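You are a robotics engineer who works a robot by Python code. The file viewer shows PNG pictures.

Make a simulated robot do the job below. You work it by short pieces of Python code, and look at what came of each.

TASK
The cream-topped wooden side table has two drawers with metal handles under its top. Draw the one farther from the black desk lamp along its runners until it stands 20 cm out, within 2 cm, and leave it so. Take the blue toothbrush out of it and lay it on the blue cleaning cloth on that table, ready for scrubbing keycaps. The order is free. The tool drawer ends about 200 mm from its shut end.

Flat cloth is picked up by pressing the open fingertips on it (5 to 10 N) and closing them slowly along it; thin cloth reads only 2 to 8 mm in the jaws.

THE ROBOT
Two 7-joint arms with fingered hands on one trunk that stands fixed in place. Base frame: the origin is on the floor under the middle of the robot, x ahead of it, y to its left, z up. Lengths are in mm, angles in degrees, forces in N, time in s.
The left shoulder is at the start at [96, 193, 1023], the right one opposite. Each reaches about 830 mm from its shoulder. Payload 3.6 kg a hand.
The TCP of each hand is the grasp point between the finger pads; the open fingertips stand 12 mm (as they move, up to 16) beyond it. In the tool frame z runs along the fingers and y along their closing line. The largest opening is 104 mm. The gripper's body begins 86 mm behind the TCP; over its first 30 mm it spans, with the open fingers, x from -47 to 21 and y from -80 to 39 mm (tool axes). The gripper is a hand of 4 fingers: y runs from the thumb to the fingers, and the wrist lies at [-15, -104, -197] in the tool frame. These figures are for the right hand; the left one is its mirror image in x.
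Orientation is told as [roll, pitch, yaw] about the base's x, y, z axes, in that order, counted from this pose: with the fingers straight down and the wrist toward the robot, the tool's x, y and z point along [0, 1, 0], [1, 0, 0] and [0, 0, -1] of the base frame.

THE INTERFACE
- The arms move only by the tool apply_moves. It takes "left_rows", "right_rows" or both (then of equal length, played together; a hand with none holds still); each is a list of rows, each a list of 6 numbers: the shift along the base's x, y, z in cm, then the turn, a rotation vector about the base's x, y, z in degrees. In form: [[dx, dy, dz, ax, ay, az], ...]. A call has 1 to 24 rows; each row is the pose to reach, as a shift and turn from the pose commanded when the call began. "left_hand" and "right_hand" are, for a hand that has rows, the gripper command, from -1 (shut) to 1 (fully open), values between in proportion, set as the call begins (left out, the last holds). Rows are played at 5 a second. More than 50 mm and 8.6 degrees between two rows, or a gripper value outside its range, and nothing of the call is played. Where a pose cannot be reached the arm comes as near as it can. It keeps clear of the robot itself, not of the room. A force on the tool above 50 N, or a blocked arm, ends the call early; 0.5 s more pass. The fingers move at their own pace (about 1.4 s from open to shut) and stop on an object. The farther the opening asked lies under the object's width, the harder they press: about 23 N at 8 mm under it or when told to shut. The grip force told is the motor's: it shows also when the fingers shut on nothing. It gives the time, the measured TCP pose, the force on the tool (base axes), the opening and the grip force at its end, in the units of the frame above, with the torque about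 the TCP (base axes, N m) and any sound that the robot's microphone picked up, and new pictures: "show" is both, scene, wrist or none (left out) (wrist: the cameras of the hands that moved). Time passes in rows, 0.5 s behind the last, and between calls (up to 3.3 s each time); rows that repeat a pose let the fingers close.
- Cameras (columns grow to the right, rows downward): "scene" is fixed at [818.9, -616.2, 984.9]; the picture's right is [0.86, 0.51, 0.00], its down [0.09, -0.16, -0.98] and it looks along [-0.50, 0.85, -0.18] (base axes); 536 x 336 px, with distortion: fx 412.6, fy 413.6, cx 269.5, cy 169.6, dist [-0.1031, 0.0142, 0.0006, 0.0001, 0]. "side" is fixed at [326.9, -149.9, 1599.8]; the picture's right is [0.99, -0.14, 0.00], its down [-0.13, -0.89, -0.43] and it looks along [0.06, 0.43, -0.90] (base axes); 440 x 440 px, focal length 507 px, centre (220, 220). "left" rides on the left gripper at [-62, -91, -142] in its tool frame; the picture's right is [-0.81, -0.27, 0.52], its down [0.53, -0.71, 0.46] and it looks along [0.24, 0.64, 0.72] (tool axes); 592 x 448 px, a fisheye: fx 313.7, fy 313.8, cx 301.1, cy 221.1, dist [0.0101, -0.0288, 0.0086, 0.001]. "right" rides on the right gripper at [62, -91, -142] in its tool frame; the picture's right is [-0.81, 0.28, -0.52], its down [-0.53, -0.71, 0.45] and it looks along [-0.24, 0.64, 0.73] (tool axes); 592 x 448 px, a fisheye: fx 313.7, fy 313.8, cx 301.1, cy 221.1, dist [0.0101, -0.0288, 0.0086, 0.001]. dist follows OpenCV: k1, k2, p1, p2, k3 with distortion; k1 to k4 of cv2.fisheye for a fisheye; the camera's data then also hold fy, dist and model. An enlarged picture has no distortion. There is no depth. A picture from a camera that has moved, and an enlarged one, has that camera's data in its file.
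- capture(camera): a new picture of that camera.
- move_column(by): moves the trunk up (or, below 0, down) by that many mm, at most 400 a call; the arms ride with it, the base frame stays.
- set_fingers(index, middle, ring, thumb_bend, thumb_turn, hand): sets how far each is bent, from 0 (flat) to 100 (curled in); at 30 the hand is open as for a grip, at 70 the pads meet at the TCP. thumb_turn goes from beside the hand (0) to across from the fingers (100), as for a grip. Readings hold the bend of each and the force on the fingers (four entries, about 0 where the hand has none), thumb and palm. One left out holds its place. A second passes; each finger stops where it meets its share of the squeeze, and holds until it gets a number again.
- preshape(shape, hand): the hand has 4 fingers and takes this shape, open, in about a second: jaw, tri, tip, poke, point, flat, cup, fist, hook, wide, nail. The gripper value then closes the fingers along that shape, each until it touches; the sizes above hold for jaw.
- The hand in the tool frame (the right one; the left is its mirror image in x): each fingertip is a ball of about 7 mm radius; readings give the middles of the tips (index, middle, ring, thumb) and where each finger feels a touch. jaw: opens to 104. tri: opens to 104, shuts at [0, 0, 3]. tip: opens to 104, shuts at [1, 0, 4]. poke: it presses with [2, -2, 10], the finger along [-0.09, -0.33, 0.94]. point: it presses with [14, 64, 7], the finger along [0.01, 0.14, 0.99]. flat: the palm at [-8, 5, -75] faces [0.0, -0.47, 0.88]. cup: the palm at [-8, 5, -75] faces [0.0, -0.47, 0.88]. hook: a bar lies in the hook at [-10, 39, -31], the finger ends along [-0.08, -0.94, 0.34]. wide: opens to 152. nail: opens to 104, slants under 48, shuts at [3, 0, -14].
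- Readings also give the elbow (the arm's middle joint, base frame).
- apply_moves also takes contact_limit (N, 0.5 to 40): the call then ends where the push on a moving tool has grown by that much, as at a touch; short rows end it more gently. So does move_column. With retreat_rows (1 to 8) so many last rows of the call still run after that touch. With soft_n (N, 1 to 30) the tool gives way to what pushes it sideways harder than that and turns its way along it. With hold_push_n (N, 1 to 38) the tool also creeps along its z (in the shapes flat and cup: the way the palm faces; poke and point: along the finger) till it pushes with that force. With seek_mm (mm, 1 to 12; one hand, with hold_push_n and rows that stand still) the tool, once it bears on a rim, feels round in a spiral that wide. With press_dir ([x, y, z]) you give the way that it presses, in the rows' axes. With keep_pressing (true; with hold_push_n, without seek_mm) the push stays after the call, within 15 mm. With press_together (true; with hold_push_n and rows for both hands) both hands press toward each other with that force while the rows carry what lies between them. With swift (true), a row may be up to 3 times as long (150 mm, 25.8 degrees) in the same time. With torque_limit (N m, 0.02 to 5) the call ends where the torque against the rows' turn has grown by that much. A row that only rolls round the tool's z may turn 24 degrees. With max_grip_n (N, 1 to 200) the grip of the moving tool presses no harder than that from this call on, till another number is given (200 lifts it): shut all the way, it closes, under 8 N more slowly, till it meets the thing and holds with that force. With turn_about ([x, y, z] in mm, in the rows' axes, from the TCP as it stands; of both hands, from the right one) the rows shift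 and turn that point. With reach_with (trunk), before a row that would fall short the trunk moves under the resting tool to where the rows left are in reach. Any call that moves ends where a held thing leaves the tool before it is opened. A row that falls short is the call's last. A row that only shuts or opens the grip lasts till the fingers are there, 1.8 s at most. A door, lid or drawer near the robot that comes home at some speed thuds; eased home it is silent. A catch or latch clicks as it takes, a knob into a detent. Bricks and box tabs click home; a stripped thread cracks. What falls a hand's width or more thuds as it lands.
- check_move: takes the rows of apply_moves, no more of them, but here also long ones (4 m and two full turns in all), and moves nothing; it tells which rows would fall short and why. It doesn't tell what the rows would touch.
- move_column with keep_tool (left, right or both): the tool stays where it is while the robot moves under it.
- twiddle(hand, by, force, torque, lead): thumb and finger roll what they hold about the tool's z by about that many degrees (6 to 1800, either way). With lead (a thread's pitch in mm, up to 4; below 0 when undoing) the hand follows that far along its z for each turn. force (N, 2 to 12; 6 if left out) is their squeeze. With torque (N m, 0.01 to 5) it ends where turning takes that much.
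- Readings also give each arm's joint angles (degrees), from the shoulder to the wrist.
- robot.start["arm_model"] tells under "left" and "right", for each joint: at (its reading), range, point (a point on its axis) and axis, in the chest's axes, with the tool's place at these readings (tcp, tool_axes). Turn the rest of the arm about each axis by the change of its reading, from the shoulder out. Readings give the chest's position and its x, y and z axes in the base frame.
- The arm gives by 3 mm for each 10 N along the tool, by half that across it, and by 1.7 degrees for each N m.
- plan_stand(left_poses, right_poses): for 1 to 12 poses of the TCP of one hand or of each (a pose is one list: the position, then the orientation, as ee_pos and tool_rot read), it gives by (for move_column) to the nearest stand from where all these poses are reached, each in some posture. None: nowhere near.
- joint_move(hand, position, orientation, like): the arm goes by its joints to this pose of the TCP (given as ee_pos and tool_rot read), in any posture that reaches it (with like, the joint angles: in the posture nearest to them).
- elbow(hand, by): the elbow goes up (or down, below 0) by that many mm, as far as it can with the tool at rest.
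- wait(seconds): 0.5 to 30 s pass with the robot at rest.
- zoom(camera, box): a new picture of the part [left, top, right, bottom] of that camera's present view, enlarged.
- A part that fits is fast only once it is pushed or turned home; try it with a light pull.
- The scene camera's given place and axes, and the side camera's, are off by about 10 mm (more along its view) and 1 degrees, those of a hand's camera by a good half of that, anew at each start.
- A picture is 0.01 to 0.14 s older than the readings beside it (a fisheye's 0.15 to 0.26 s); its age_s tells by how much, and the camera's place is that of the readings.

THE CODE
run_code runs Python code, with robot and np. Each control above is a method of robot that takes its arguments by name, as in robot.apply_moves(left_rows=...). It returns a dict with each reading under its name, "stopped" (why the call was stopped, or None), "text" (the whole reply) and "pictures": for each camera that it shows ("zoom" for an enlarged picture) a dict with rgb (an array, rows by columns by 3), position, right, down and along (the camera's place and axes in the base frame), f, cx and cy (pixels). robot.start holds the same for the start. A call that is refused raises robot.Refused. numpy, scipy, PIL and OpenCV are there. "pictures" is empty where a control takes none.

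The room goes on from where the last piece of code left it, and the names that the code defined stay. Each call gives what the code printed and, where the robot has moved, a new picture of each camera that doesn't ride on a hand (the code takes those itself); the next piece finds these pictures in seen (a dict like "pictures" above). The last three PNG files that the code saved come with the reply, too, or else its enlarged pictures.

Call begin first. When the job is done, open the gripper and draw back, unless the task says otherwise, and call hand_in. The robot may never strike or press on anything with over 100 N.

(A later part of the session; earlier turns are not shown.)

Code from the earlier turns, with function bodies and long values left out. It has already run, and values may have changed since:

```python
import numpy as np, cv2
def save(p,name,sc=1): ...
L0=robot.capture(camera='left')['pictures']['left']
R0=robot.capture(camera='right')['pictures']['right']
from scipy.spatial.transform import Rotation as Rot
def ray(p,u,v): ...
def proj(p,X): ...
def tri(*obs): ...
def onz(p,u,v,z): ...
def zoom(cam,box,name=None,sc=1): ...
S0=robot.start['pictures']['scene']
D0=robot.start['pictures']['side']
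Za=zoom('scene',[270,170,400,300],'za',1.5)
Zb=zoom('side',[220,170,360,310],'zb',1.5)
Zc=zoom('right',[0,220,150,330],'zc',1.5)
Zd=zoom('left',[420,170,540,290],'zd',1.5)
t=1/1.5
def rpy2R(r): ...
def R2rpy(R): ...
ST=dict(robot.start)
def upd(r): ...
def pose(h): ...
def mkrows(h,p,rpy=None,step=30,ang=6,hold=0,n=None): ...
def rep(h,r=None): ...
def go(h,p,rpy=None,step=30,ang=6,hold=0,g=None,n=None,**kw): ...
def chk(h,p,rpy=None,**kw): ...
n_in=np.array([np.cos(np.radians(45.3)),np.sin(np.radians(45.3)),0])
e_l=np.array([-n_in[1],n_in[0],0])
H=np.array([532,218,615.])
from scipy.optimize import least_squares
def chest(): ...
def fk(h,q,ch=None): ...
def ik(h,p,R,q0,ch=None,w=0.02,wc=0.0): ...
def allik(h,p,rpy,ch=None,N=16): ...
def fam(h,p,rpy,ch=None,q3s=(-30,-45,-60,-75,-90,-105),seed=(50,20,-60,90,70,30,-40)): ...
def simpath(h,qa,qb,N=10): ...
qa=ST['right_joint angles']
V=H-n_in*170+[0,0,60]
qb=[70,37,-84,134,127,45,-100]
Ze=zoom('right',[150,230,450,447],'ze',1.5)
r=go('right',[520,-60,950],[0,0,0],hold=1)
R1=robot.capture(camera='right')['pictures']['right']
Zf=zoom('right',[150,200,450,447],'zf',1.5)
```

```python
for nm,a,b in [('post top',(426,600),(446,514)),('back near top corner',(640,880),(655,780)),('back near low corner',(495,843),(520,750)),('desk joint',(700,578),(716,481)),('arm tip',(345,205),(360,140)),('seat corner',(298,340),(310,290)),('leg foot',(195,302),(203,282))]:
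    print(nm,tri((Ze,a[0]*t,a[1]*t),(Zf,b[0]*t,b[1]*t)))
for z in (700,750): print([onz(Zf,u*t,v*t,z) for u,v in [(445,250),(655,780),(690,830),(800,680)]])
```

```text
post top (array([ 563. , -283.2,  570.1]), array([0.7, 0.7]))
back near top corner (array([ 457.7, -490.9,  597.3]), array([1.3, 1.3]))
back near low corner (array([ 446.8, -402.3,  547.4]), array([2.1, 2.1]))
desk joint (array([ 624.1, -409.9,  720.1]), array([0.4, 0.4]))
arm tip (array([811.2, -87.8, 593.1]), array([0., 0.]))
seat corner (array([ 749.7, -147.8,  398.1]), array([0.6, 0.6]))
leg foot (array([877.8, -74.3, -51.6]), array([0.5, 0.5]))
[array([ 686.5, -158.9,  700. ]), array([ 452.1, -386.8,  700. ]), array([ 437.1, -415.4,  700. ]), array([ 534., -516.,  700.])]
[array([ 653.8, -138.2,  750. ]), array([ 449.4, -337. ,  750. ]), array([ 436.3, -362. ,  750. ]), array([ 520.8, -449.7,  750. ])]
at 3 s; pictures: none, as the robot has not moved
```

```python
qa=np.array(ST['right_joint angles'])
V=H-n_in*190+[0,0,50]
qb,e,mg=ik('right',V,rpy2R([0,-55,45]),np.array([55,38,-72,134,-55,-36,75.]));print(qb,e,mg)
simpath('right',qa,qb)
def jm(h,q):
    P,R,_=fk(h,q)
    r=upd(robot.joint_move(hand=h,position=[float(x) for x in P],orientation=[float(x) for x in R2rpy(R)],like=[float(x) for x in q]));rep(h,r);return r
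r=jm('right',qa*0.6+qb*0.4)
```

```text
[ 54.5  38.4 -72.3 134.4 -55.9 -34.8  75.7] 0.0005242207795894324 9.589363097979117
0.0 [521.1 -61.4 950.4] n.P 323 wrist [ 415.8  -76.5 1147.2] elbow [ 383.5 -335.  1021. ] z [ 0.  0. -1.]
0.1 [508.3   2.1 891.7] n.P 359 wrist [ 440.3  -76.1 1089.9] elbow [ 394.5 -338.1  975.7] z [-0.2  0.4 -0.9]
0.2 [481.1  57.8 853.5] n.P 379 wrist [ 454.2  -76.  1030.8] elbow [ 397.7 -341.2  929.4] z [-0.3  0.7 -0.7]
0.3 [452.2 101.  835. ] n.P 390 wrist [457.3 -76.1 971.6] elbow [ 393.1 -344.3  883.6] z [-0.4  0.9 -0.3]
0.4 [431.3 129.4 829. ] n.P 395 wrist [450.3 -76.5 914.4] elbow [ 381.  -347.4  839.4] z [-0.3  1.   0.1]
0.5 [422.1 143.4 825.3] n.P 399 wrist [433.8 -77.1 860.8] elbow [ 361.8 -350.4  798.1] z [0.  0.9 0.3]
0.6 [422.5 145.3 814.9] n.P 400 wrist [408.8 -78.  812.5] elbow [ 336.1 -353.4  760.9] z [0.4 0.9 0.4]
0.7 [426.3 137.8 792.7] n.P 398 wrist [376.7 -79.2 770.6] elbow [ 304.7 -356.4  728.7] z [0.6 0.7 0.2]
0.8 [426.7 123.9 758.2] n.P 388 wrist [338.8 -80.6 736.2] elbow [ 268.7 -359.4  702.4] z [ 0.8  0.6 -0.1]
0.9 [418.4 105.4 714.3] n.P 369 wrist [296.8 -82.3 710.1] elbow [ 229.  -362.4  682.7] z [ 0.7  0.6 -0.4]
1.0 [398.4  82.9 665. ] n.P 339 wrist [252.3 -84.3 692.5] elbow [ 186.8 -365.4  670. ] z [ 0.6  0.6 -0.6]
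stopped: None | pos [431.9, 129.6, 828.5] rot [109.5, 77.9, 34.3] F [-0.2, 0.5, 0.7] T [-0.01, 0.0, 0.01] gap 103.5 grip 0.0 ff [0.0, 0.0, 0.0, 0.0, 0.1, 0.1] elbow [384.6, -356.4, 874.6] q [119.6, 36.5, -78.1, 120.5, -78.4, 43.2, -34.6]
at 5 s; pictures: scene, side
```

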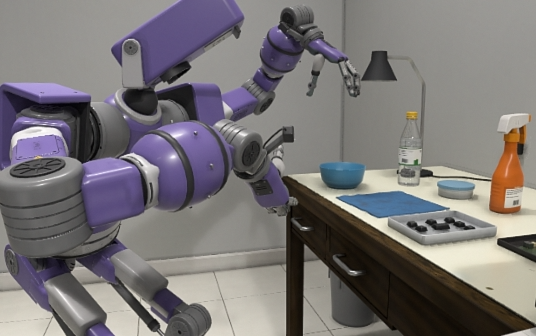

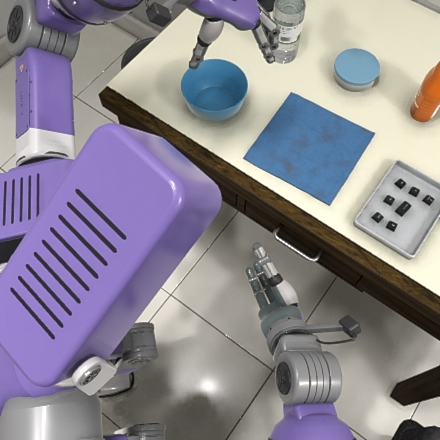

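```python
r=jm('right',qa*0.25+qb*0.75)
r=jm('right',qb)
print(ST['chest position'],ST['chest axes'])
R2=robot.capture(camera='right')['pictures']['right'];save(R2,'r2',1.6)
```

```text
stopped: None | pos [425.9, 131.8, 779.1] rot [-95.7, -11.5, 135.0] F [-0.3, 0.1, -0.6] T [0.0, 0.03, 0.0] gap 103.5 grip 0.0 ff [0.0, 0.0, 0.0, 0.1, 0.0, 0.0] elbow [368.8, -358.5, 831.1] q [113.9, 36.9, -108.9, 129.1, -84.3, -29.5, 59.8]
stopped: None | pos [399.2, 84.1, 663.6] rot [-0.1, -54.8, 45.3] F [0.3, -0.1, -0.1] T [0.01, -0.01, 0.0] gap 103.5 grip 0.1 ff [0.1, 0.1, 0.0, 0.0, 0.0, 0.1] elbow [181.5, -360.7, 664.0] q [52.3, 37.6, -69.7, 134.2, -54.1, -32.9, 73.0]
[106.6, 0.2, 935.9] [[0.7434, 0.0, -0.6689], [0.0, 1.0, 0.0], [0.6689, 0.0, 0.7434]]
at 10 s; pictures: scene, side, r2.png
```

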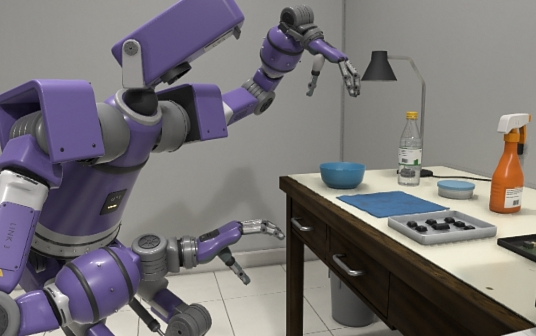

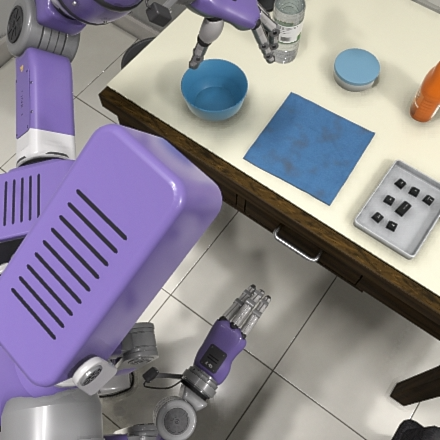

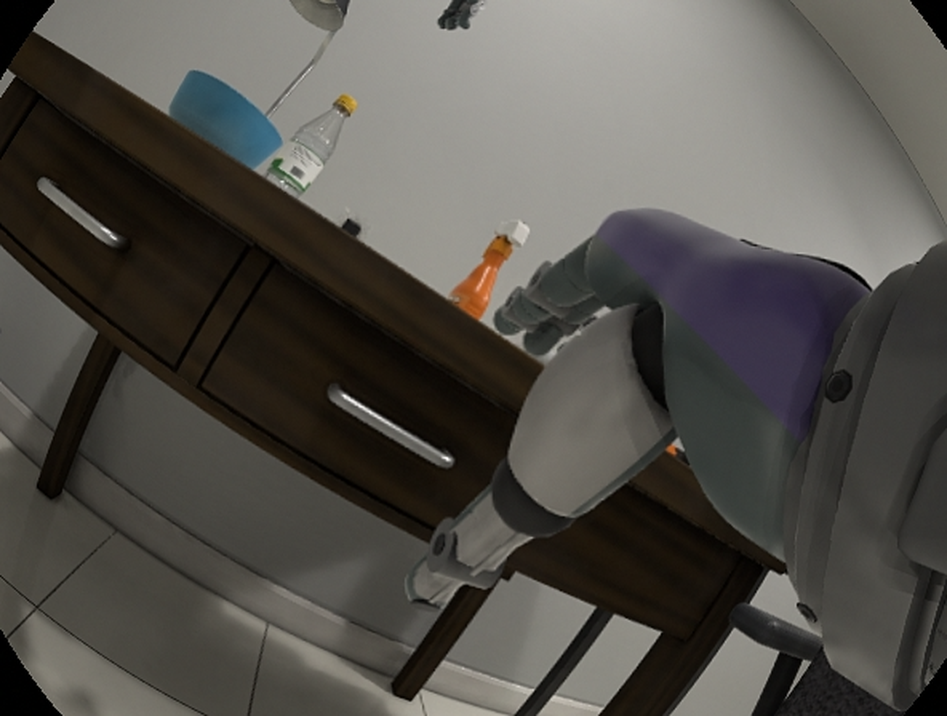

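```python
Zg=zoom('right',[110,160,310,360],'zg',1.5)
P_g=pose('right')
r=go('right',H-n_in*100+[0,0,0],[0,-55,45],hold=4,g=0.0,step=20)
print(ST['right_fingertips'])
R3=robot.capture(camera='right')['pictures']['right'];save(R3,'r3',1.6)
u,v=proj(R3,H);print(u,v)
Zh=zoom('right',[int(u-100),int(v-100),int(u+100),int(v+100)],'zh',1.5)
```

```text
stopped: None | pos [462.9, 145.7, 614.1] rot [-0.2, -54.8, 44.7] F [0.2, 0.1, -0.8] T [-0.01, -0.01, -0.02] gap 51.6 grip 0.0 ff [0.1, 0.0, 0.0, 0.0, 0.0, 0.0] elbow [201.0, -288.9, 635.0] q [55.3, 22.3, -66.2, 112.6, -58.2, -24.8, 77.5]
[[5.6, 33.1, 4.2], [-11.1, 32.5, 3.9], [-27.7, 34.4, 0.6], [0.4, -34.0, 3.5]]
272.7618374414551 252.46074856634627
at 12 s; pictures: scene, side, zg.png, r3.png, zh.png
```

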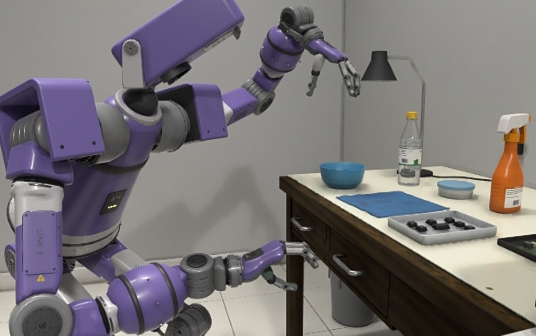

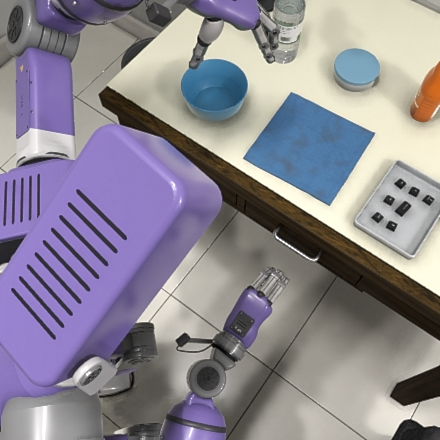

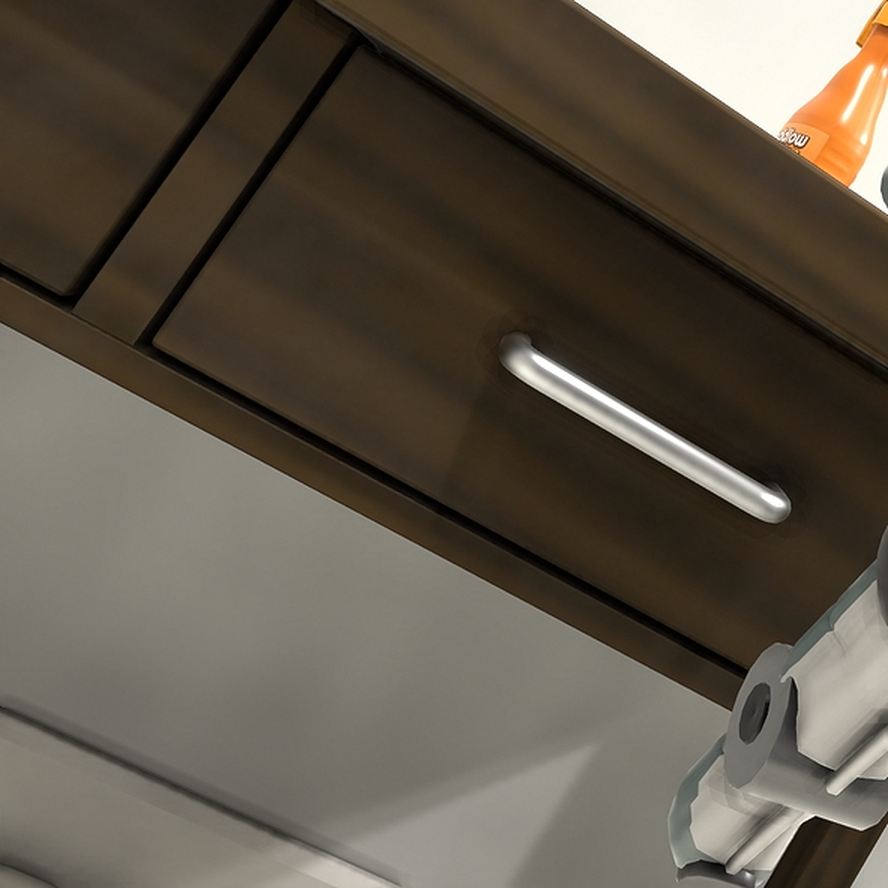

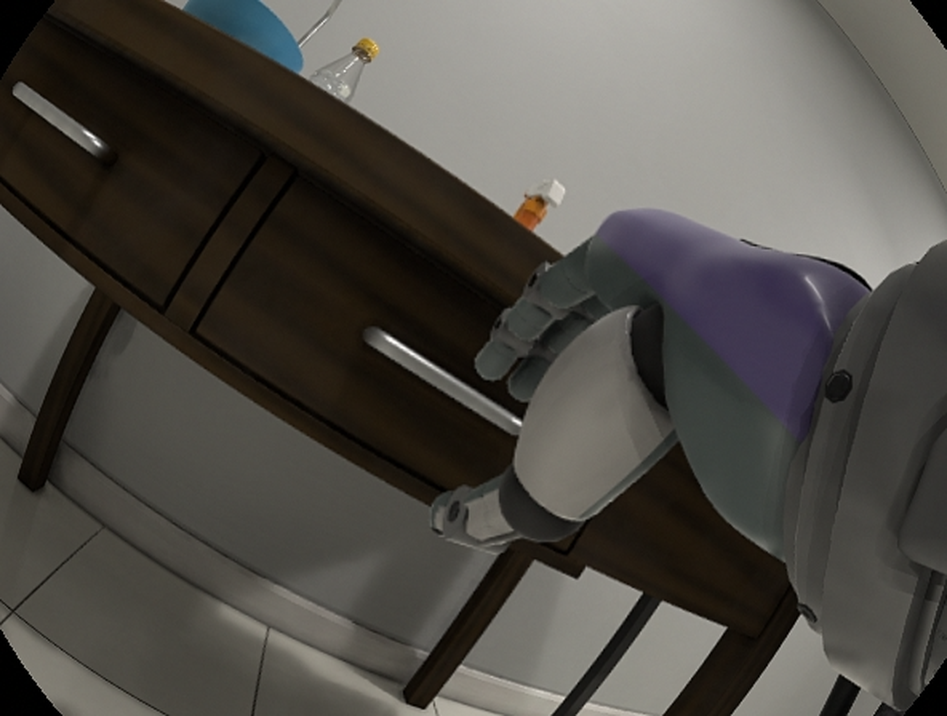

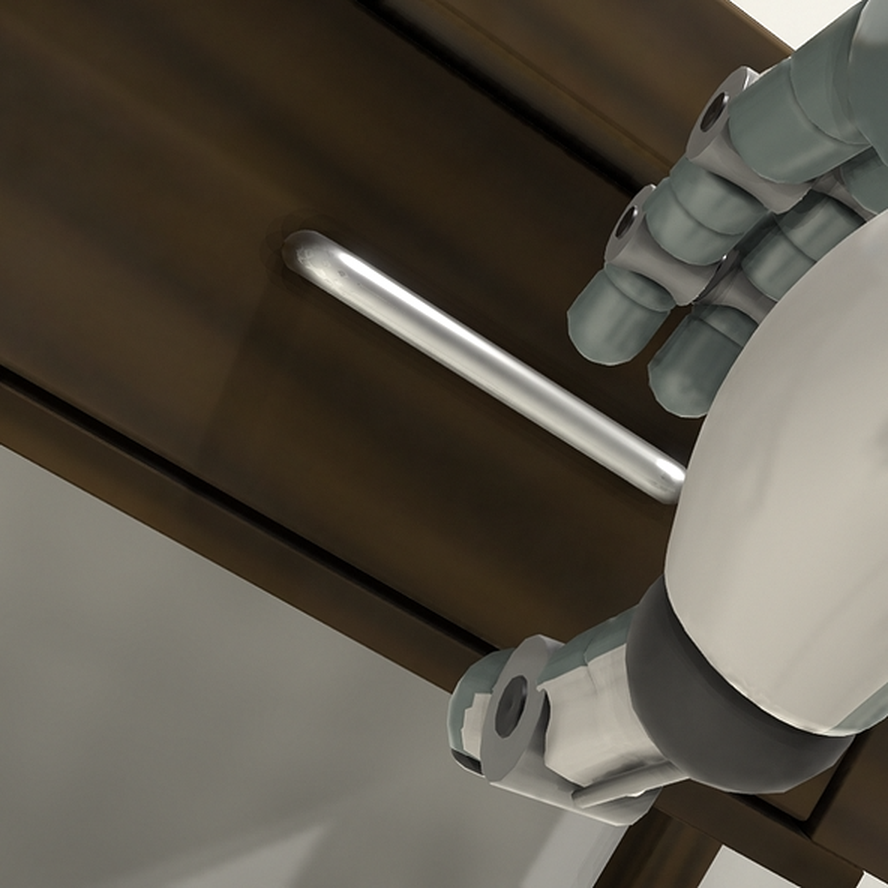

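```python
CAL={k:np.zeros(6) for k in ('scene','side','left','right')}
def cor(p,cam,x=None):
    x=CAL[cam] if x is None else x
    M=np.array([p['right'],p['down'],p['along']]).T
    M2=M@Rot.from_rotvec(x[3:],degrees=True).as_matrix()
    q=dict(p);q['position']=np.array(p['position'])+M@x[:3];q['right'],q['down'],q['along']=M2.T
    return q
OBS=[] # name, pic, cam, u, v, sigma(px of the raw picture)
def ob(nm,*l):
    for p,cam,u,v,sc,sg in l: OBS.append((nm,p,cam,u/sc-(0.5-0.5/sc),v/sc-(0.5-0.5/sc),sg/sc))
ob('HL',(Za,'scene',398,331,1.5,4),(Zb,'side',262,308,1.5,3),(Zc,'right',194,510,1.5,4),(Zd,'left',362,660,1.5,4),(Zg,'right',519,358,1.5,4),(Zh,'right',310,257,1.5,5),(R1,'right',29,386,1.6,2))
ob('HR',(Za,'scene',462,391,1.5,4),(Zb,'side',441,424,1.5,3),(Zc,'right',534,447,1.5,4),(Zd,'left',414,398,1.5,4),(Zg,'right',772,504,1.5,4),(Zh,'right',675,484,1.5,6),(R1,'right',117,374,1.6,2))
ob('DLL',(Za,'scene',379,352,1.5,3),(Zb,'side',118,200,1.5,3),(Zg,'right',148,346,1.5,3),(R3,'right',195,331,1.6,2))
ob('DLR',(Zc,'right',772,373,1.5,3),(Zf,'right',18,147,1.5,3),(Zh,'right',808,828,1.5,4))
ob('C1',(L0,'left',526,310,1.6,1.5),(D0,'side',375.5,133,1,1),(R0,'right',57,186,1.6,1.5),(S0,'scene',450,209,1,1.5),(R1,'right',83,109,1.6,1.5))
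ob('C2',(Zd,'left',103,269,1.5,3),(Zb,'side',517,167,1.5,3),(Zc,'right',366,211,1.5,3),(Za,'scene',563,180,1.5,4),(R1,'right',75,250,1.6,1.5))
ob('C3',(L0,'left',654,519,1.6,1.5),(D0,'side',244.5,158.5,1,1),(Za,'scene',400,103,1.5,3))
ob('C4',(L0,'left',469,473,1.6,1.5),(D0,'side',292.5,93,1,1),(Za,'scene',642,80,1.5,4))
ob('spot',(L0,'left',752,101,1.6,1.5),(R0,'right',406,331,1.6,1.5),(R1,'right',420,249,1.6,1.5),(S0,'scene',490,289,1,1))
ob('cap',(R2,'right',346,102,1.6,2),(R3,'right',367,47,1.6,2),(S0,'scene',411.5,115,1,1))
FIX={}
Pr,Rr=pose('right')
FIX['i3']=Pr+Rr@np.array(ST['right_fingertips'][0]);ob('i3',(Zh,'right',606,328,1.5,6))
FIX['m3']=Pr+Rr@np.array(ST['right_fingertips'][1]);ob('m3',(Zh,'right',686,380,1.5,6))
def BA(extra=None):
    names=sorted({o[0] for o in OBS if o[0] not in FIX});cams=list(CAL)
    X0=np.array([tri(*[(cor(o[1],o[2]),o[3],o[4]) for o in OBS if o[0]==n])[0] for n in names])
    pri=np.array([[7,7,12,.8,.8,.8],[7,7,12,.8,.8,.8],[4,4,4,.5,.5,.5],[4,4,4,.5,.5,.5]])
    def f(x):
        cx=x[:24].reshape(4,6);X=dict(zip(names,x[24:].reshape(-1,3)));X.update(FIX)
        res=[(cx/pri).ravel()]
        for n,p,cam,u,v,sg in OBS: res.append((proj(cor(p,cam,cx[cams.index(cam)]),X[n])-[u,v])/sg)
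        if extra: res.append(extra(X))
        return np.concatenate(res)
    s_=least_squares(f,np.r_[np.concatenate([CAL[c_] for c_ in cams]),X0.ravel()],loss='soft_l1')
    for i,c_ in enumerate(cams): CAL[c_]=s_.x[6*i:6*i+6];print(c_,np.round(CAL[c_],2).tolist())
    X=dict(zip(names,s_.x[24:].reshape(-1,3)))
    rr=s_.fun[24:24+2*len(OBS)].reshape(-1,2);print('rms',np.sqrt((rr**2).mean()),[(o[0],o[2],r_.round(1).tolist()) for o,r_ in zip(OBS,rr) if np.abs(r_).max()>2])
    return X
X=BA(lambda X:np.array([X['HL'][2]-X['HR'][2],X['DLL'][2]-X['DLR'][2],X['C1'][2]-X['C2'][2],X['C3'][2]-X['C2'][2],X['C4'][2]-X['C2'][2]])/1.0)
for k,v in X.items(): print(k,v,'n %.1f l %.1f'%(v@n_in,v@e_l))
```

```text
scene [3.13, -3.08, 1.53, 0.5, 0.6, 0.24]
side [-1.64, 2.89, -6.5, -0.38, -0.07, 0.43]
left [-0.0, -3.97, 0.25, 0.68, -0.0, -0.49]
right [3.51, 3.51, -6.85, -0.12, -0.47, -0.22]
rms 0.6011401115308095 [('HL', 'left', [-2.2, 1.1]), ('HR', 'left', [0.4, -2.0])]
C1 [728.1 398.  731.6] n 795.0 l -237.6
C2 [595.1 248.3 731.7] n 595.1 l -248.3
C3 [449.8 377.3 731.9] n 584.6 l -54.3
C4 [580.2 524.7 731.9] n 781.1 l -43.4
DLL [452.2 336.4 566.6] n 557.1 l -84.8
DLR [653.  131.5 566.4] n 552.8 l -371.6
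HL [498.2 247.7 624. ] n 526.5 l -179.9
HR [564.7 180.2 624. ] n 525.3 l -274.6
cap [579.9 637.4 940.6] n 861.0 l 36.2
spot [828.7 -11.3 728.3] n 574.9 l -596.9
at 12 s; pictures: none, as the robot has not moved
```

```python
YAW=44.5
n_in=np.array([np.cos(np.radians(YAW)),np.sin(np.radians(YAW)),0]);e_l=np.array([-n_in[1],n_in[0],0]);ez=np.array([0,0,1.])
BAR=(X['HL']+X['HR'])/2-3*n_in;print(BAR)
FACE=((X['DLL']+X['DLR'])/2)@n_in;print('face',FACE,'bar',BAR@n_in)
GR=[0,-55,YAW];RG=rpy2R(GR)
G=BAR+6*e_l+RG[:,2]*2
r=go('right',G-RG[:,2]*30-n_in*10,GR,hold=3,g=-0.25,step=15,contact_limit=6)
R4=robot.capture(camera='right')['pictures']['right']
u,v=proj(cor(R4,'right'),BAR)
Zi=zoom('right',[int(u-100),int(v-100),int(u+100),int(v+100)],'zi',1.5)
Zj=zoom('scene',[290,225,390,305],'zj',1.5)
Zk=zoom('side',[240,200,340,300],'zk',1.5)
```

```text
[529.3 211.8 624. ]
face 558.098053197369 bar 526.0184579417888
stopped: None | pos [500.5, 194.2, 640.3] rot [0.1, -55.2, 44.7] F [0.9, 0.1, 0.5] T [0.0, 0.01, -0.01] gap 37.0 grip 0.1 ff [0.0, 0.0, 0.1, 0.0, 0.0, 0.0] elbow [252.6, -244.3, 641.5] q [65.3, 14.2, -69.1, 105.5, -48.9, -28.4, 73.1]
at 16 s; pictures: scene, side, zi.png, zj.png, zk.png
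```

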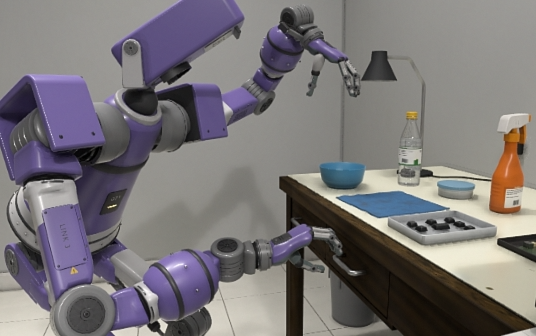

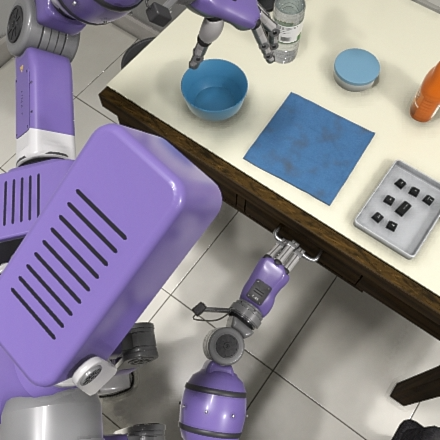

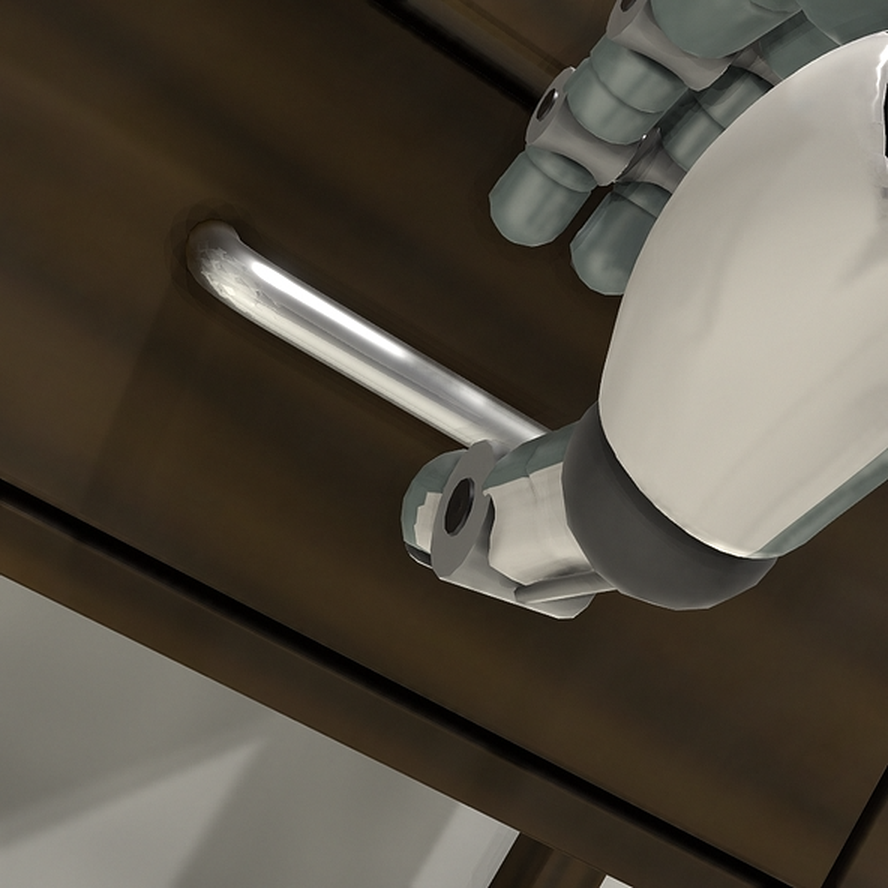

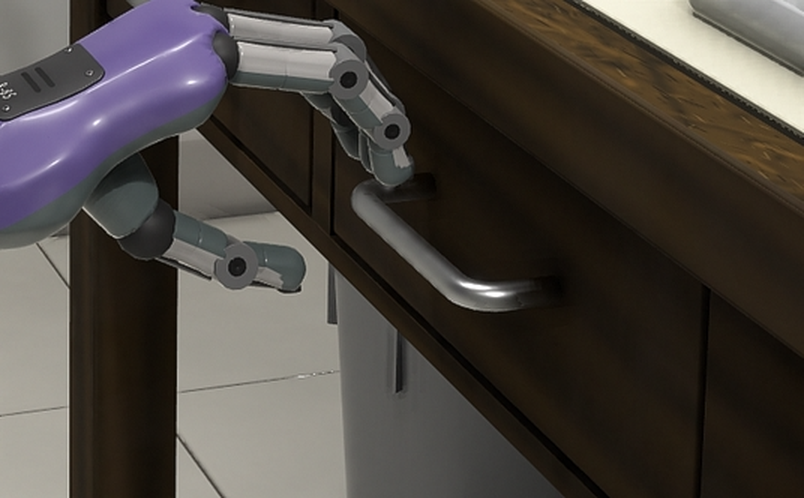

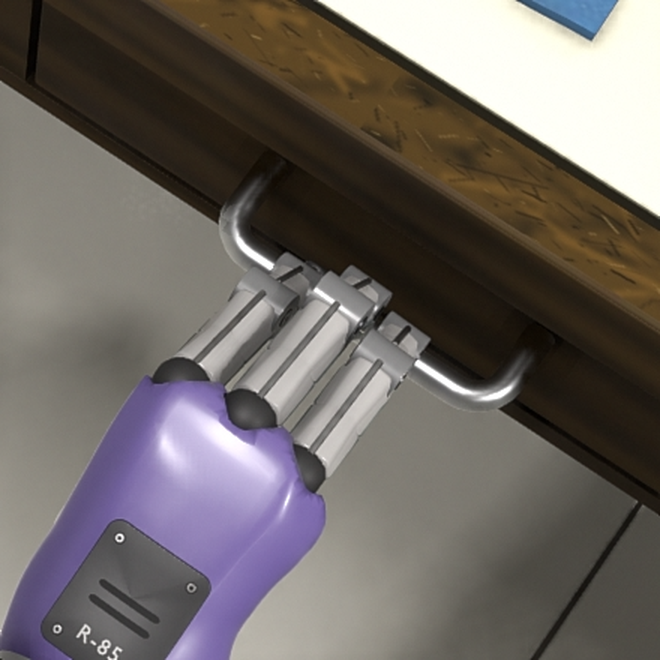

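```python
print('pred HL in Zi',proj(cor(Zi,'right'),X['HL'])*1.5)
r=go('right',G,GR,hold=1,step=8,contact_limit=5)
print(r.get('right_touches'),ST['right_fingertips'])
Zi2=zoom('right',[200,170,380,350],'zi',1.5)
Zj2=zoom('scene',[310,235,380,295],'zj',1.5)
Zk2=zoom('side',[255,205,335,285],'zk',1.5)
Pr,Rr=pose('right');print('pred HL',proj(cor(Zi2,'right'),X['HL'])*1.5,[proj(cor(Zj2,'scene'),Pr+Rr@np.array(f))*1.5 for f in ST['right_fingertips']],proj(cor(Zj2,'scene'),X['HL'])*1.5,proj(cor(Zj2,'scene'),X['HR'])*1.5)
```

```text
pred HL in Zi [227.6 262.7]
stopped: stopped in row 6 (right hand): the force on the tool changed by as much as was asked; the commanded pose now lies on the row's line, as far along as the tool got | pos [520.0, 212.6, 625.8] rot [0.2, -55.4, 44.5] F [-1.8, -1.9, -2.0] T [0.11, -0.04, -0.04] gap 37.1 grip 0.3 ff [0.0, 2.6, 0.0, 0.0, 0.0, 0.0] elbow [254.9, -221.1, 637.2] q [65.2, 9.5, -67.0, 97.2, -53.8, -24.1, 77.0]
None [[5.2, 25.8, 3.9], [-11.6, 25.4, 3.4], [-27.0, 26.5, 0.3], [0.0, -26.9, 2.7]]
pred HL [229.3 307.2] [array([393.9, 149.2]), array([418.2, 171.9]), array([436.9, 184.4]), array([293.9, 314.2])] [311.6 177.2] [458.4 311.1]
at 18 s; pictures: scene, side, zi.png, zj.png, zk.png
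```

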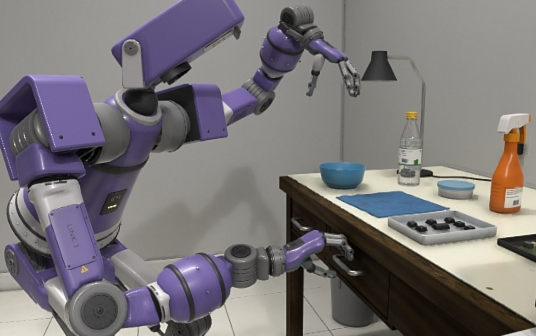

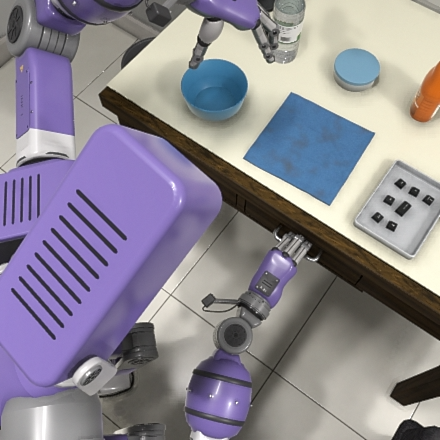

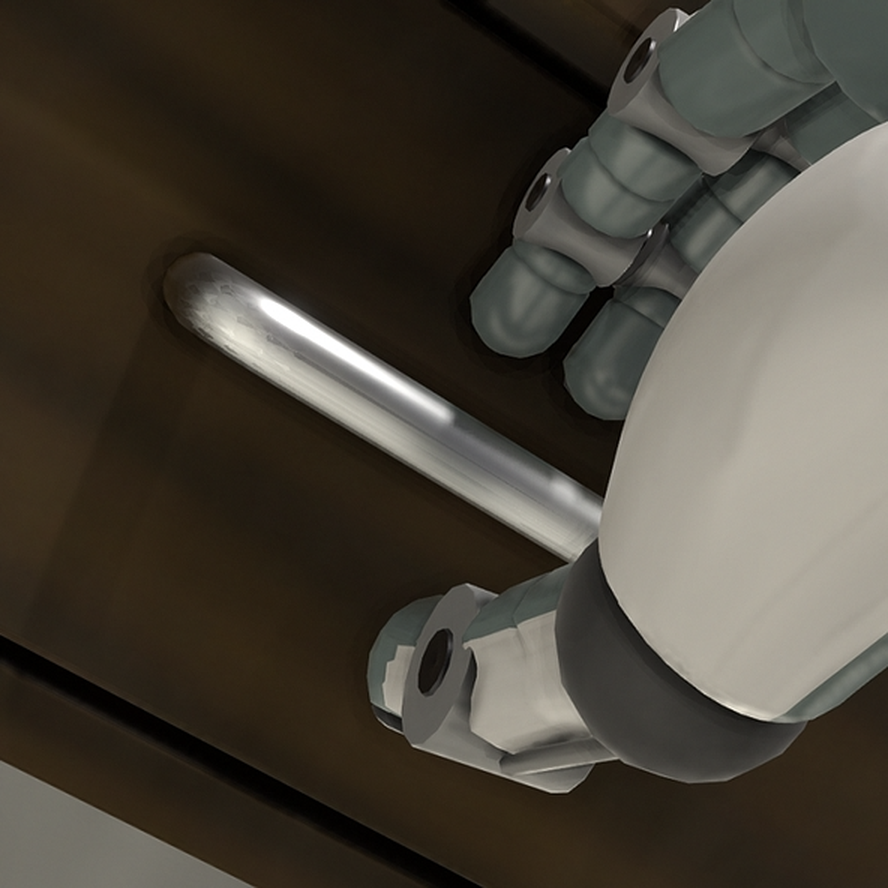

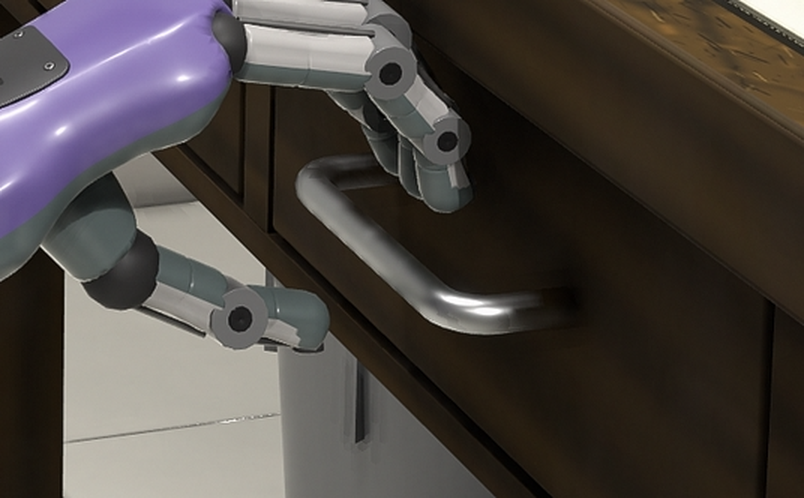

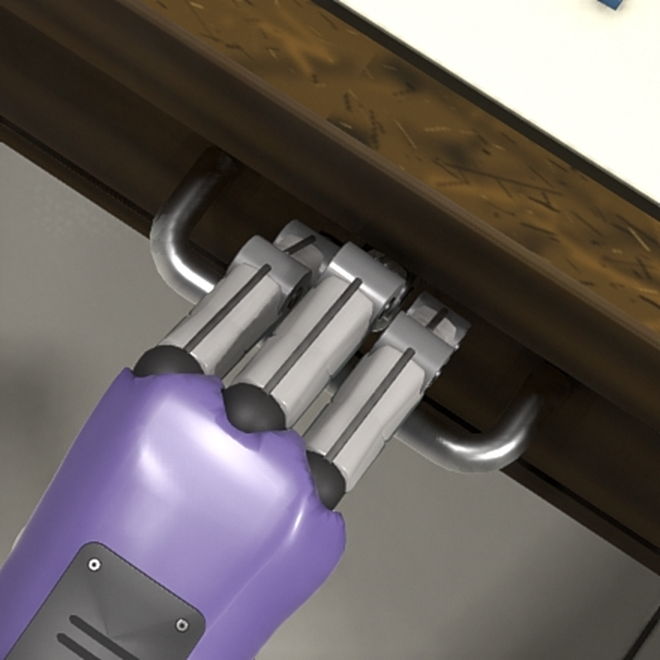

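```python
print([l for l in r['text'].split('\n') if l.startswith('right')])
for k in r:
    if 'touch' in k and k.startswith('right'): print(k,r[k])
print('bar in tool',Rr.T@(BAR-Pr))
for nm,l in [('footR',[(Zj2,'scene',566,302),(Zk2,'side',548,385)]),('footL',[(Zj,'scene',424,186),(Zk2,'side',222,165)])]:
    P_,e=tri(*[(cor(p,cm),u/1.5,v/1.5) for p,cm,u,v in l]);print(nm,P_,e,P_@n_in)
```

```text
['right_ee_pos: [520.0, 212.6, 625.8]', 'right_tool_rot: [0.2, -55.4, 44.5]', 'right_force: [-1.8, -1.9, -2.0]', 'right_ft_torque: [0.11, -0.04, -0.04]', 'right_finger_gap: 37.1', 'right_grasp_force: 0.3', 'right_shape: jaw', 'right_bend: [55.0, 56.0, 55.0, 56.0, 100.0]', 'right_finger forces: [0.0, 2.6, 0.0, 0.0, 0.0, 0.0]', 'right_fingertips: [[5.2, 25.8, 3.9], [-11.6, 25.4, 3.4], [-27.0, 26.5, 0.3], [0.0, -26.9, 2.7]]', 'right_touch: [-, [-10.9, 55.2, -23.4], -, -]', 'right_joint angles: [65.2, 9.5, -67.0, 97.2, -53.8, -24.1, 77.0]', 'right_elbow: [254.9, -221.1, 637.2]', "right joints allow a turn about the tool's z of: [70.0, -200.0]"]
right_touch [None, [-10.9, 55.2, -23.4], None, None]
bar in tool [-7.1  2.   6. ]
footR [586.8 196.8 624.5] [1.4 1.4] 556.4351142322292
footL [516.2 267.8 623.9] [0.7 0.7] 555.8457767551732
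at 18 s; pictures: none, as the robot has not moved
```

```python
GR=[0,-63,YAW];RG=rpy2R(GR)
G=BAR+6*e_l+RG[:,2]*2
r=go('right',G-n_in*14+[0,0,3],GR,hold=3,g=-0.42,step=8,ang=3)
r=go('right',G,GR,hold=1,step=5,contact_limit=4)
print(r.get('right_touch'),ST['right_fingertips'])
Zj2=zoom('scene',[310,235,380,295],'zj',1.5)
```

```text
stopped: None | pos [517.7, 208.3, 626.4] rot [0.1, -62.8, 44.5] F [0.0, -0.3, 0.8] T [0.0, -0.05, -0.04] gap 30.3 grip 0.0 ff [0.0, 0.0, 0.0, 0.0, 0.0, 0.2] elbow [213.9, -203.1, 625.7] q [56.0, 6.3, -58.3, 93.5, -92.3, -14.7, 105.6]
stopped: None | pos [527.3, 217.3, 622.4] rot [0.1, -62.8, 44.5] F [0.5, 0.1, -1.0] T [0.0, 0.01, -0.01] gap 30.3 grip 0.1 ff [0.1, 0.0, 0.1, 0.1, 0.0, 0.1] elbow [224.7, -194.6, 628.0] q [58.4, 5.1, -59.6, 90.1, -94.9, -16.0, 109.8]
None [[6.5, 21.7, 4.0], [-11.2, 21.9, 4.5], [-26.4, 22.9, 0.9], [0.2, -23.4, 3.0]]
at 20 s; pictures: scene, side, zj.png
```

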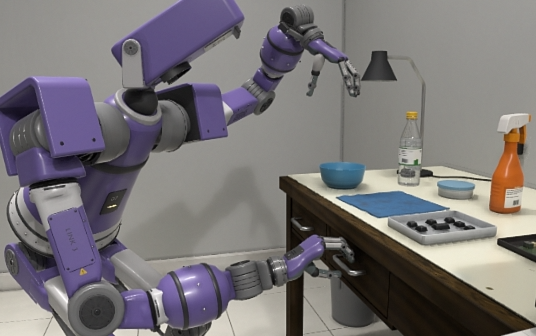

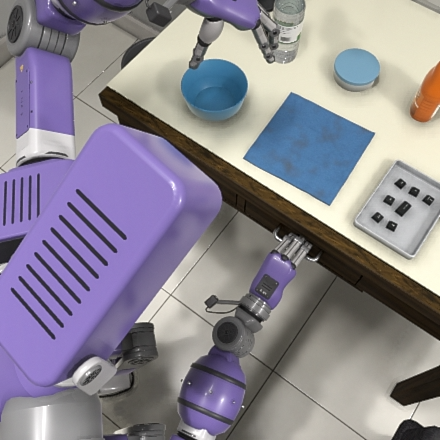

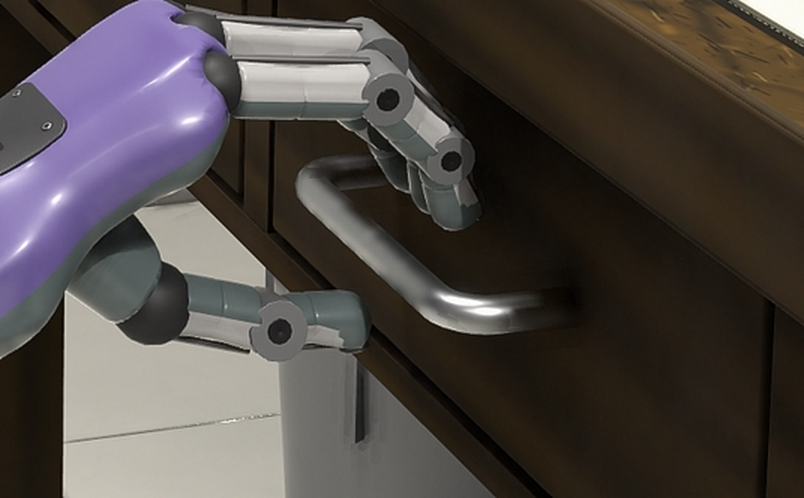

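```python
def still(h,n=4,g=None,**kw):
    a={h+'_rows':[[0,0,0,0,0,0]]*n}
    if g is not None: a[h+'_hand']=g
    r=upd(robot.apply_moves(**a,**kw));rep(h,r);print('tips',r[h+'_fingertips'],'touch',r.get(h+'_touch'));return r
r=still('right',5,g=-1)
Zj2=zoom('scene',[310,235,380,295],'zj',1.5)
Zi3=zoom('right',[200,170,380,350],'zi',1.5)
P_shut=pose('right')[0];print(P_shut@n_in)
```

```text
stopped: None | pos [526.8, 217.6, 620.1] rot [-0.4, -62.8, 44.8] F [4.0, 1.3, -1.5] T [0.07, -0.01, -0.01] gap 0.0 grip 23.0 ff [12.2, 1.6, 1.2, 0.0, 18.6, 0.1] elbow [226.5, -198.5, 629.5] q [59.1, 5.4, -60.8, 89.3, -96.7, -17.1, 112.3]
tips [[7.0, 2.9, 3.3], [-10.3, 0.8, 1.5], [-26.3, 6.1, 0.0], [1.4, -6.4, 1.1]] touch [[6.7, 3.0, -5.8], [-8.1, -0.2, -1.6], [-26.7, 2.9, -6.4], [1.3, -3.6, -5.9]]
528.2581925260704
at 23 s; pictures: scene, side, zj.png, zi.png
```

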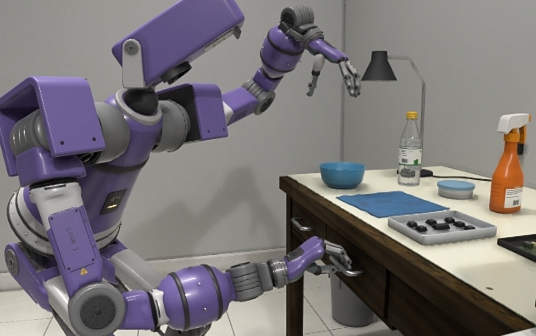

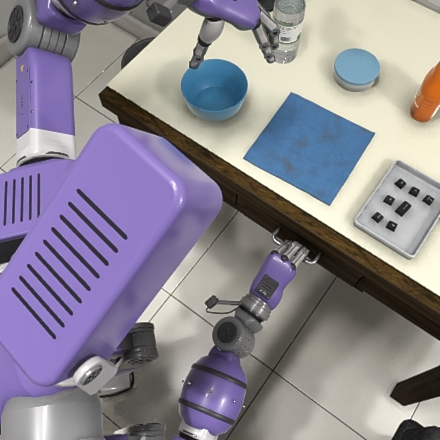

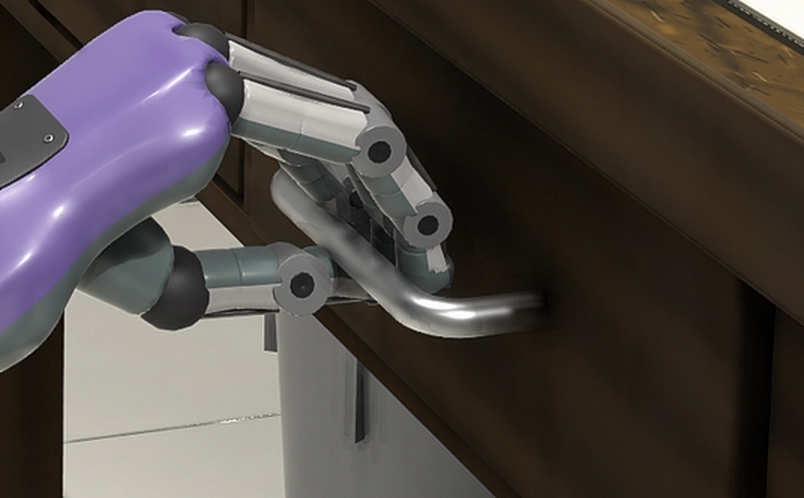

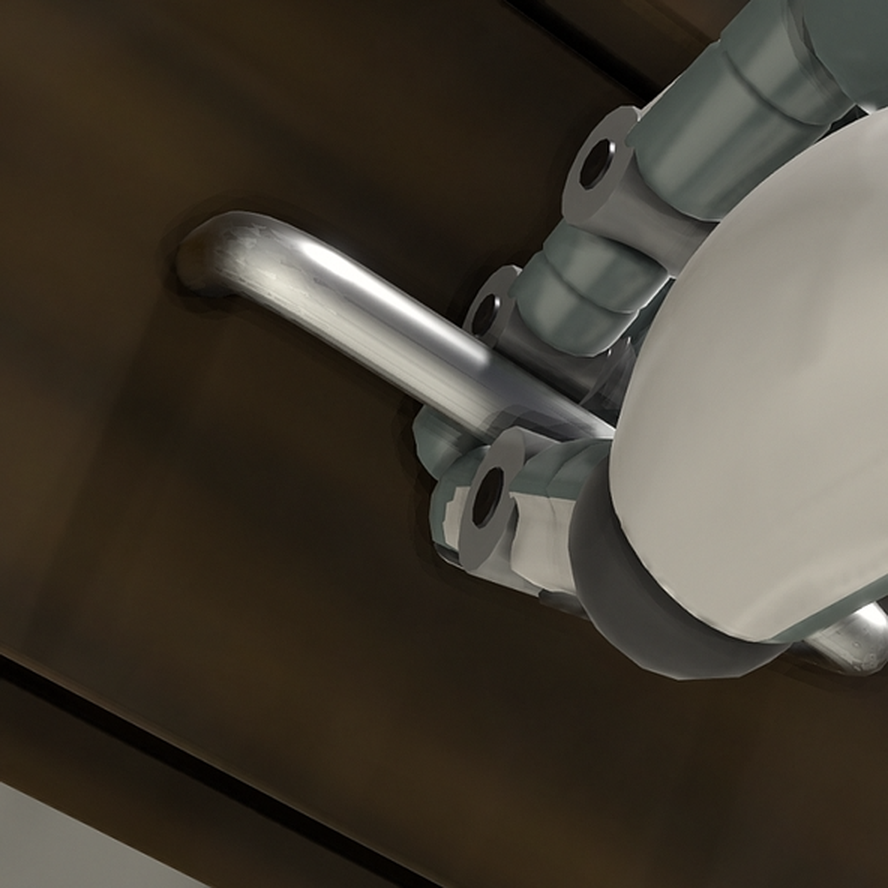

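```python
rows=[[float(x) for x in list(-n_in*d/10)+[0,0,0]] for d in np.linspace(10,195,20)]
print(robot.check_move(right_rows=rows)['text'])
ds=[2,5,9,14,20,26,32,38,44,50,56,62,68,74,80,86,91,95,98,100]
rows=[[float(x) for x in list(-n_in*d/10)+[0,0,0]] for d in ds]
r=upd(robot.apply_moves(right_rows=rows,soft_n=6,contact_limit=25));rep('right',r)
print(r['text'].split('\n')[0],r['right_fingertips'],r.get('right_touch'))
Pn=pose('right')[0];print('moved',(Pn-P_shut)@n_in,(Pn-P_shut)@e_l,(Pn-P_shut)[2])
Zk3=zoom('side',[190,170,370,350],'zk',1.8)
```

```text
every row is in reach
right fingertips at the last pose, as now bent (base frame): [[385.0, 88.0, 624.0], [396.0, 75.0, 623.0], [408.0, 62.0, 629.0], [385.0, 80.0, 617.0]]
stopped: None | pos [458.1, 147.3, 619.3] rot [-0.3, -63.1, 44.8] F [2.9, 1.3, -1.4] T [0.04, 0.05, -0.02] gap 0.0 grip 22.8 ff [12.4, 2.5, 1.1, 0.0, 19.7, 0.0] elbow [163.7, -270.7, 622.1] q [47.4, 19.1, -59.8, 108.3, -95.4, -18.0, 107.3]
clock: 27.6 [[7.4, 2.2, 3.4], [-11.6, 0.0, 2.0], [-27.5, 6.1, -1.8], [1.4, -6.4, 1.1]] [[6.3, 3.0, -6.5], [-8.8, -0.1, -3.4], [-27.5, 2.8, -6.8], [1.6, -4.0, -6.3]]
moved -98.27422713717174 -1.9890401181392405 -0.8000000000000682
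at 28 s; pictures: scene, side, zk.png
```

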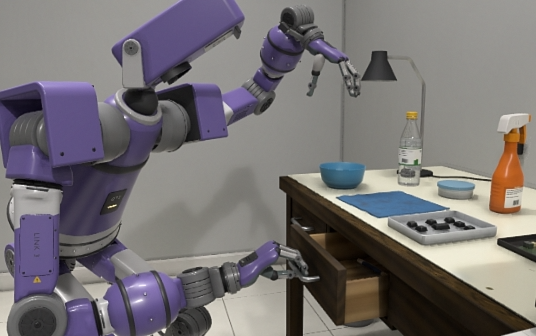

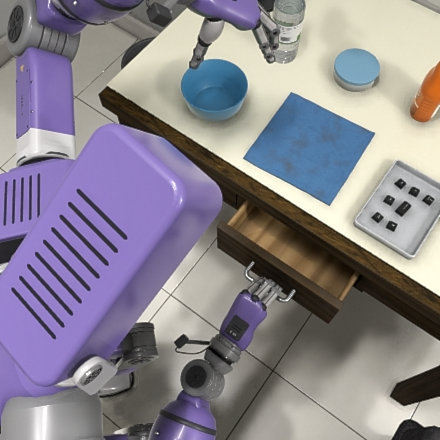

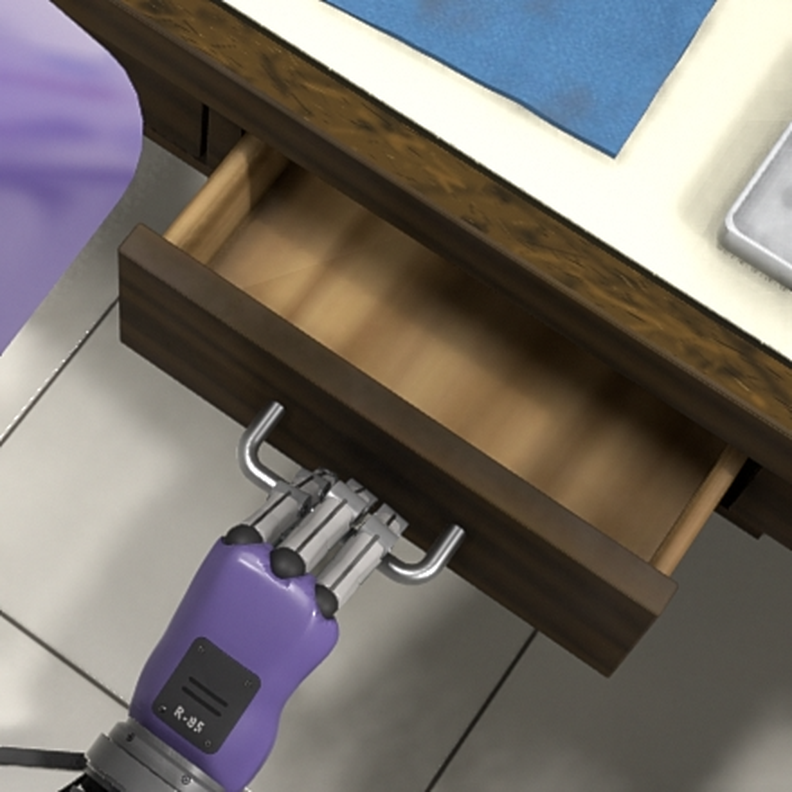

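```python
def px(u,sc): return u/sc-(0.5-0.5/sc)
def oz(p,cam,u,v,sc,z): return onz(cor(p,cam),px(u,sc),px(v,sc),z)
a0=oz(Zb,'side',262,308,1.5,624);b0=oz(Zb,'side',441,424,1.5,624)
a1=oz(Zk3,'side',249,464,1.8,624);b1=oz(Zk3,'side',414,574,1.8,624)
print(a1-a0,b1-b0,np.linalg.norm(a1-a0),np.linalg.norm(b1-b0))
out=(np.linalg.norm(a1-a0)+np.linalg.norm(b1-b0))/2
rest=200-out;print(rest)
nn=np.array([np.cos(np.radians(45.2)),np.sin(np.radians(45.2)),0])
ds=np.array([2,5,9,14,20,26,32,38,44,50,56,62,68,74,79,84,88,92,95,98,100])*rest/100
rows=[[float(x) for x in list(-nn*d/10)+[0,0,0]] for d in ds]
r=upd(robot.apply_moves(right_rows=rows,soft_n=6,contact_limit=12));rep('right',r)
Pn=pose('right')[0];print('moved',(Pn-P_shut)@n_in,(Pn-P_shut)@e_l,(Pn-P_shut)[2],r.get('right_touch'))
Zk4=zoom('side',[180,180,370,370],'zk',1.8)
```

```text
[-75.5 -78.2   0. ] [-77.2 -74.9   0. ] 108.67358161932049 107.57632594321475
91.87504621873238
stopped: None | pos [391.4, 81.6, 619.4] rot [-0.4, -63.1, 44.6] F [3.2, 0.7, -2.0] T [0.1, 0.02, -0.01] gap 0.0 grip 23.0 ff [12.7, 2.6, 0.9, 0.0, 19.9, 0.1] elbow [124.7, -347.6, 652.8] q [40.3, 34.4, -63.4, 120.8, -103.9, -25.5, 115.1]
moved -191.8977707602559 -2.098946698768904 -0.7000000000000455 [[7.5, 2.3, -5.0], [-7.7, 0.9, -3.0], [-28.4, 2.7, -5.5], [1.1, -4.4, -6.8]]
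at 32 s; pictures: scene, side, zk.png
```

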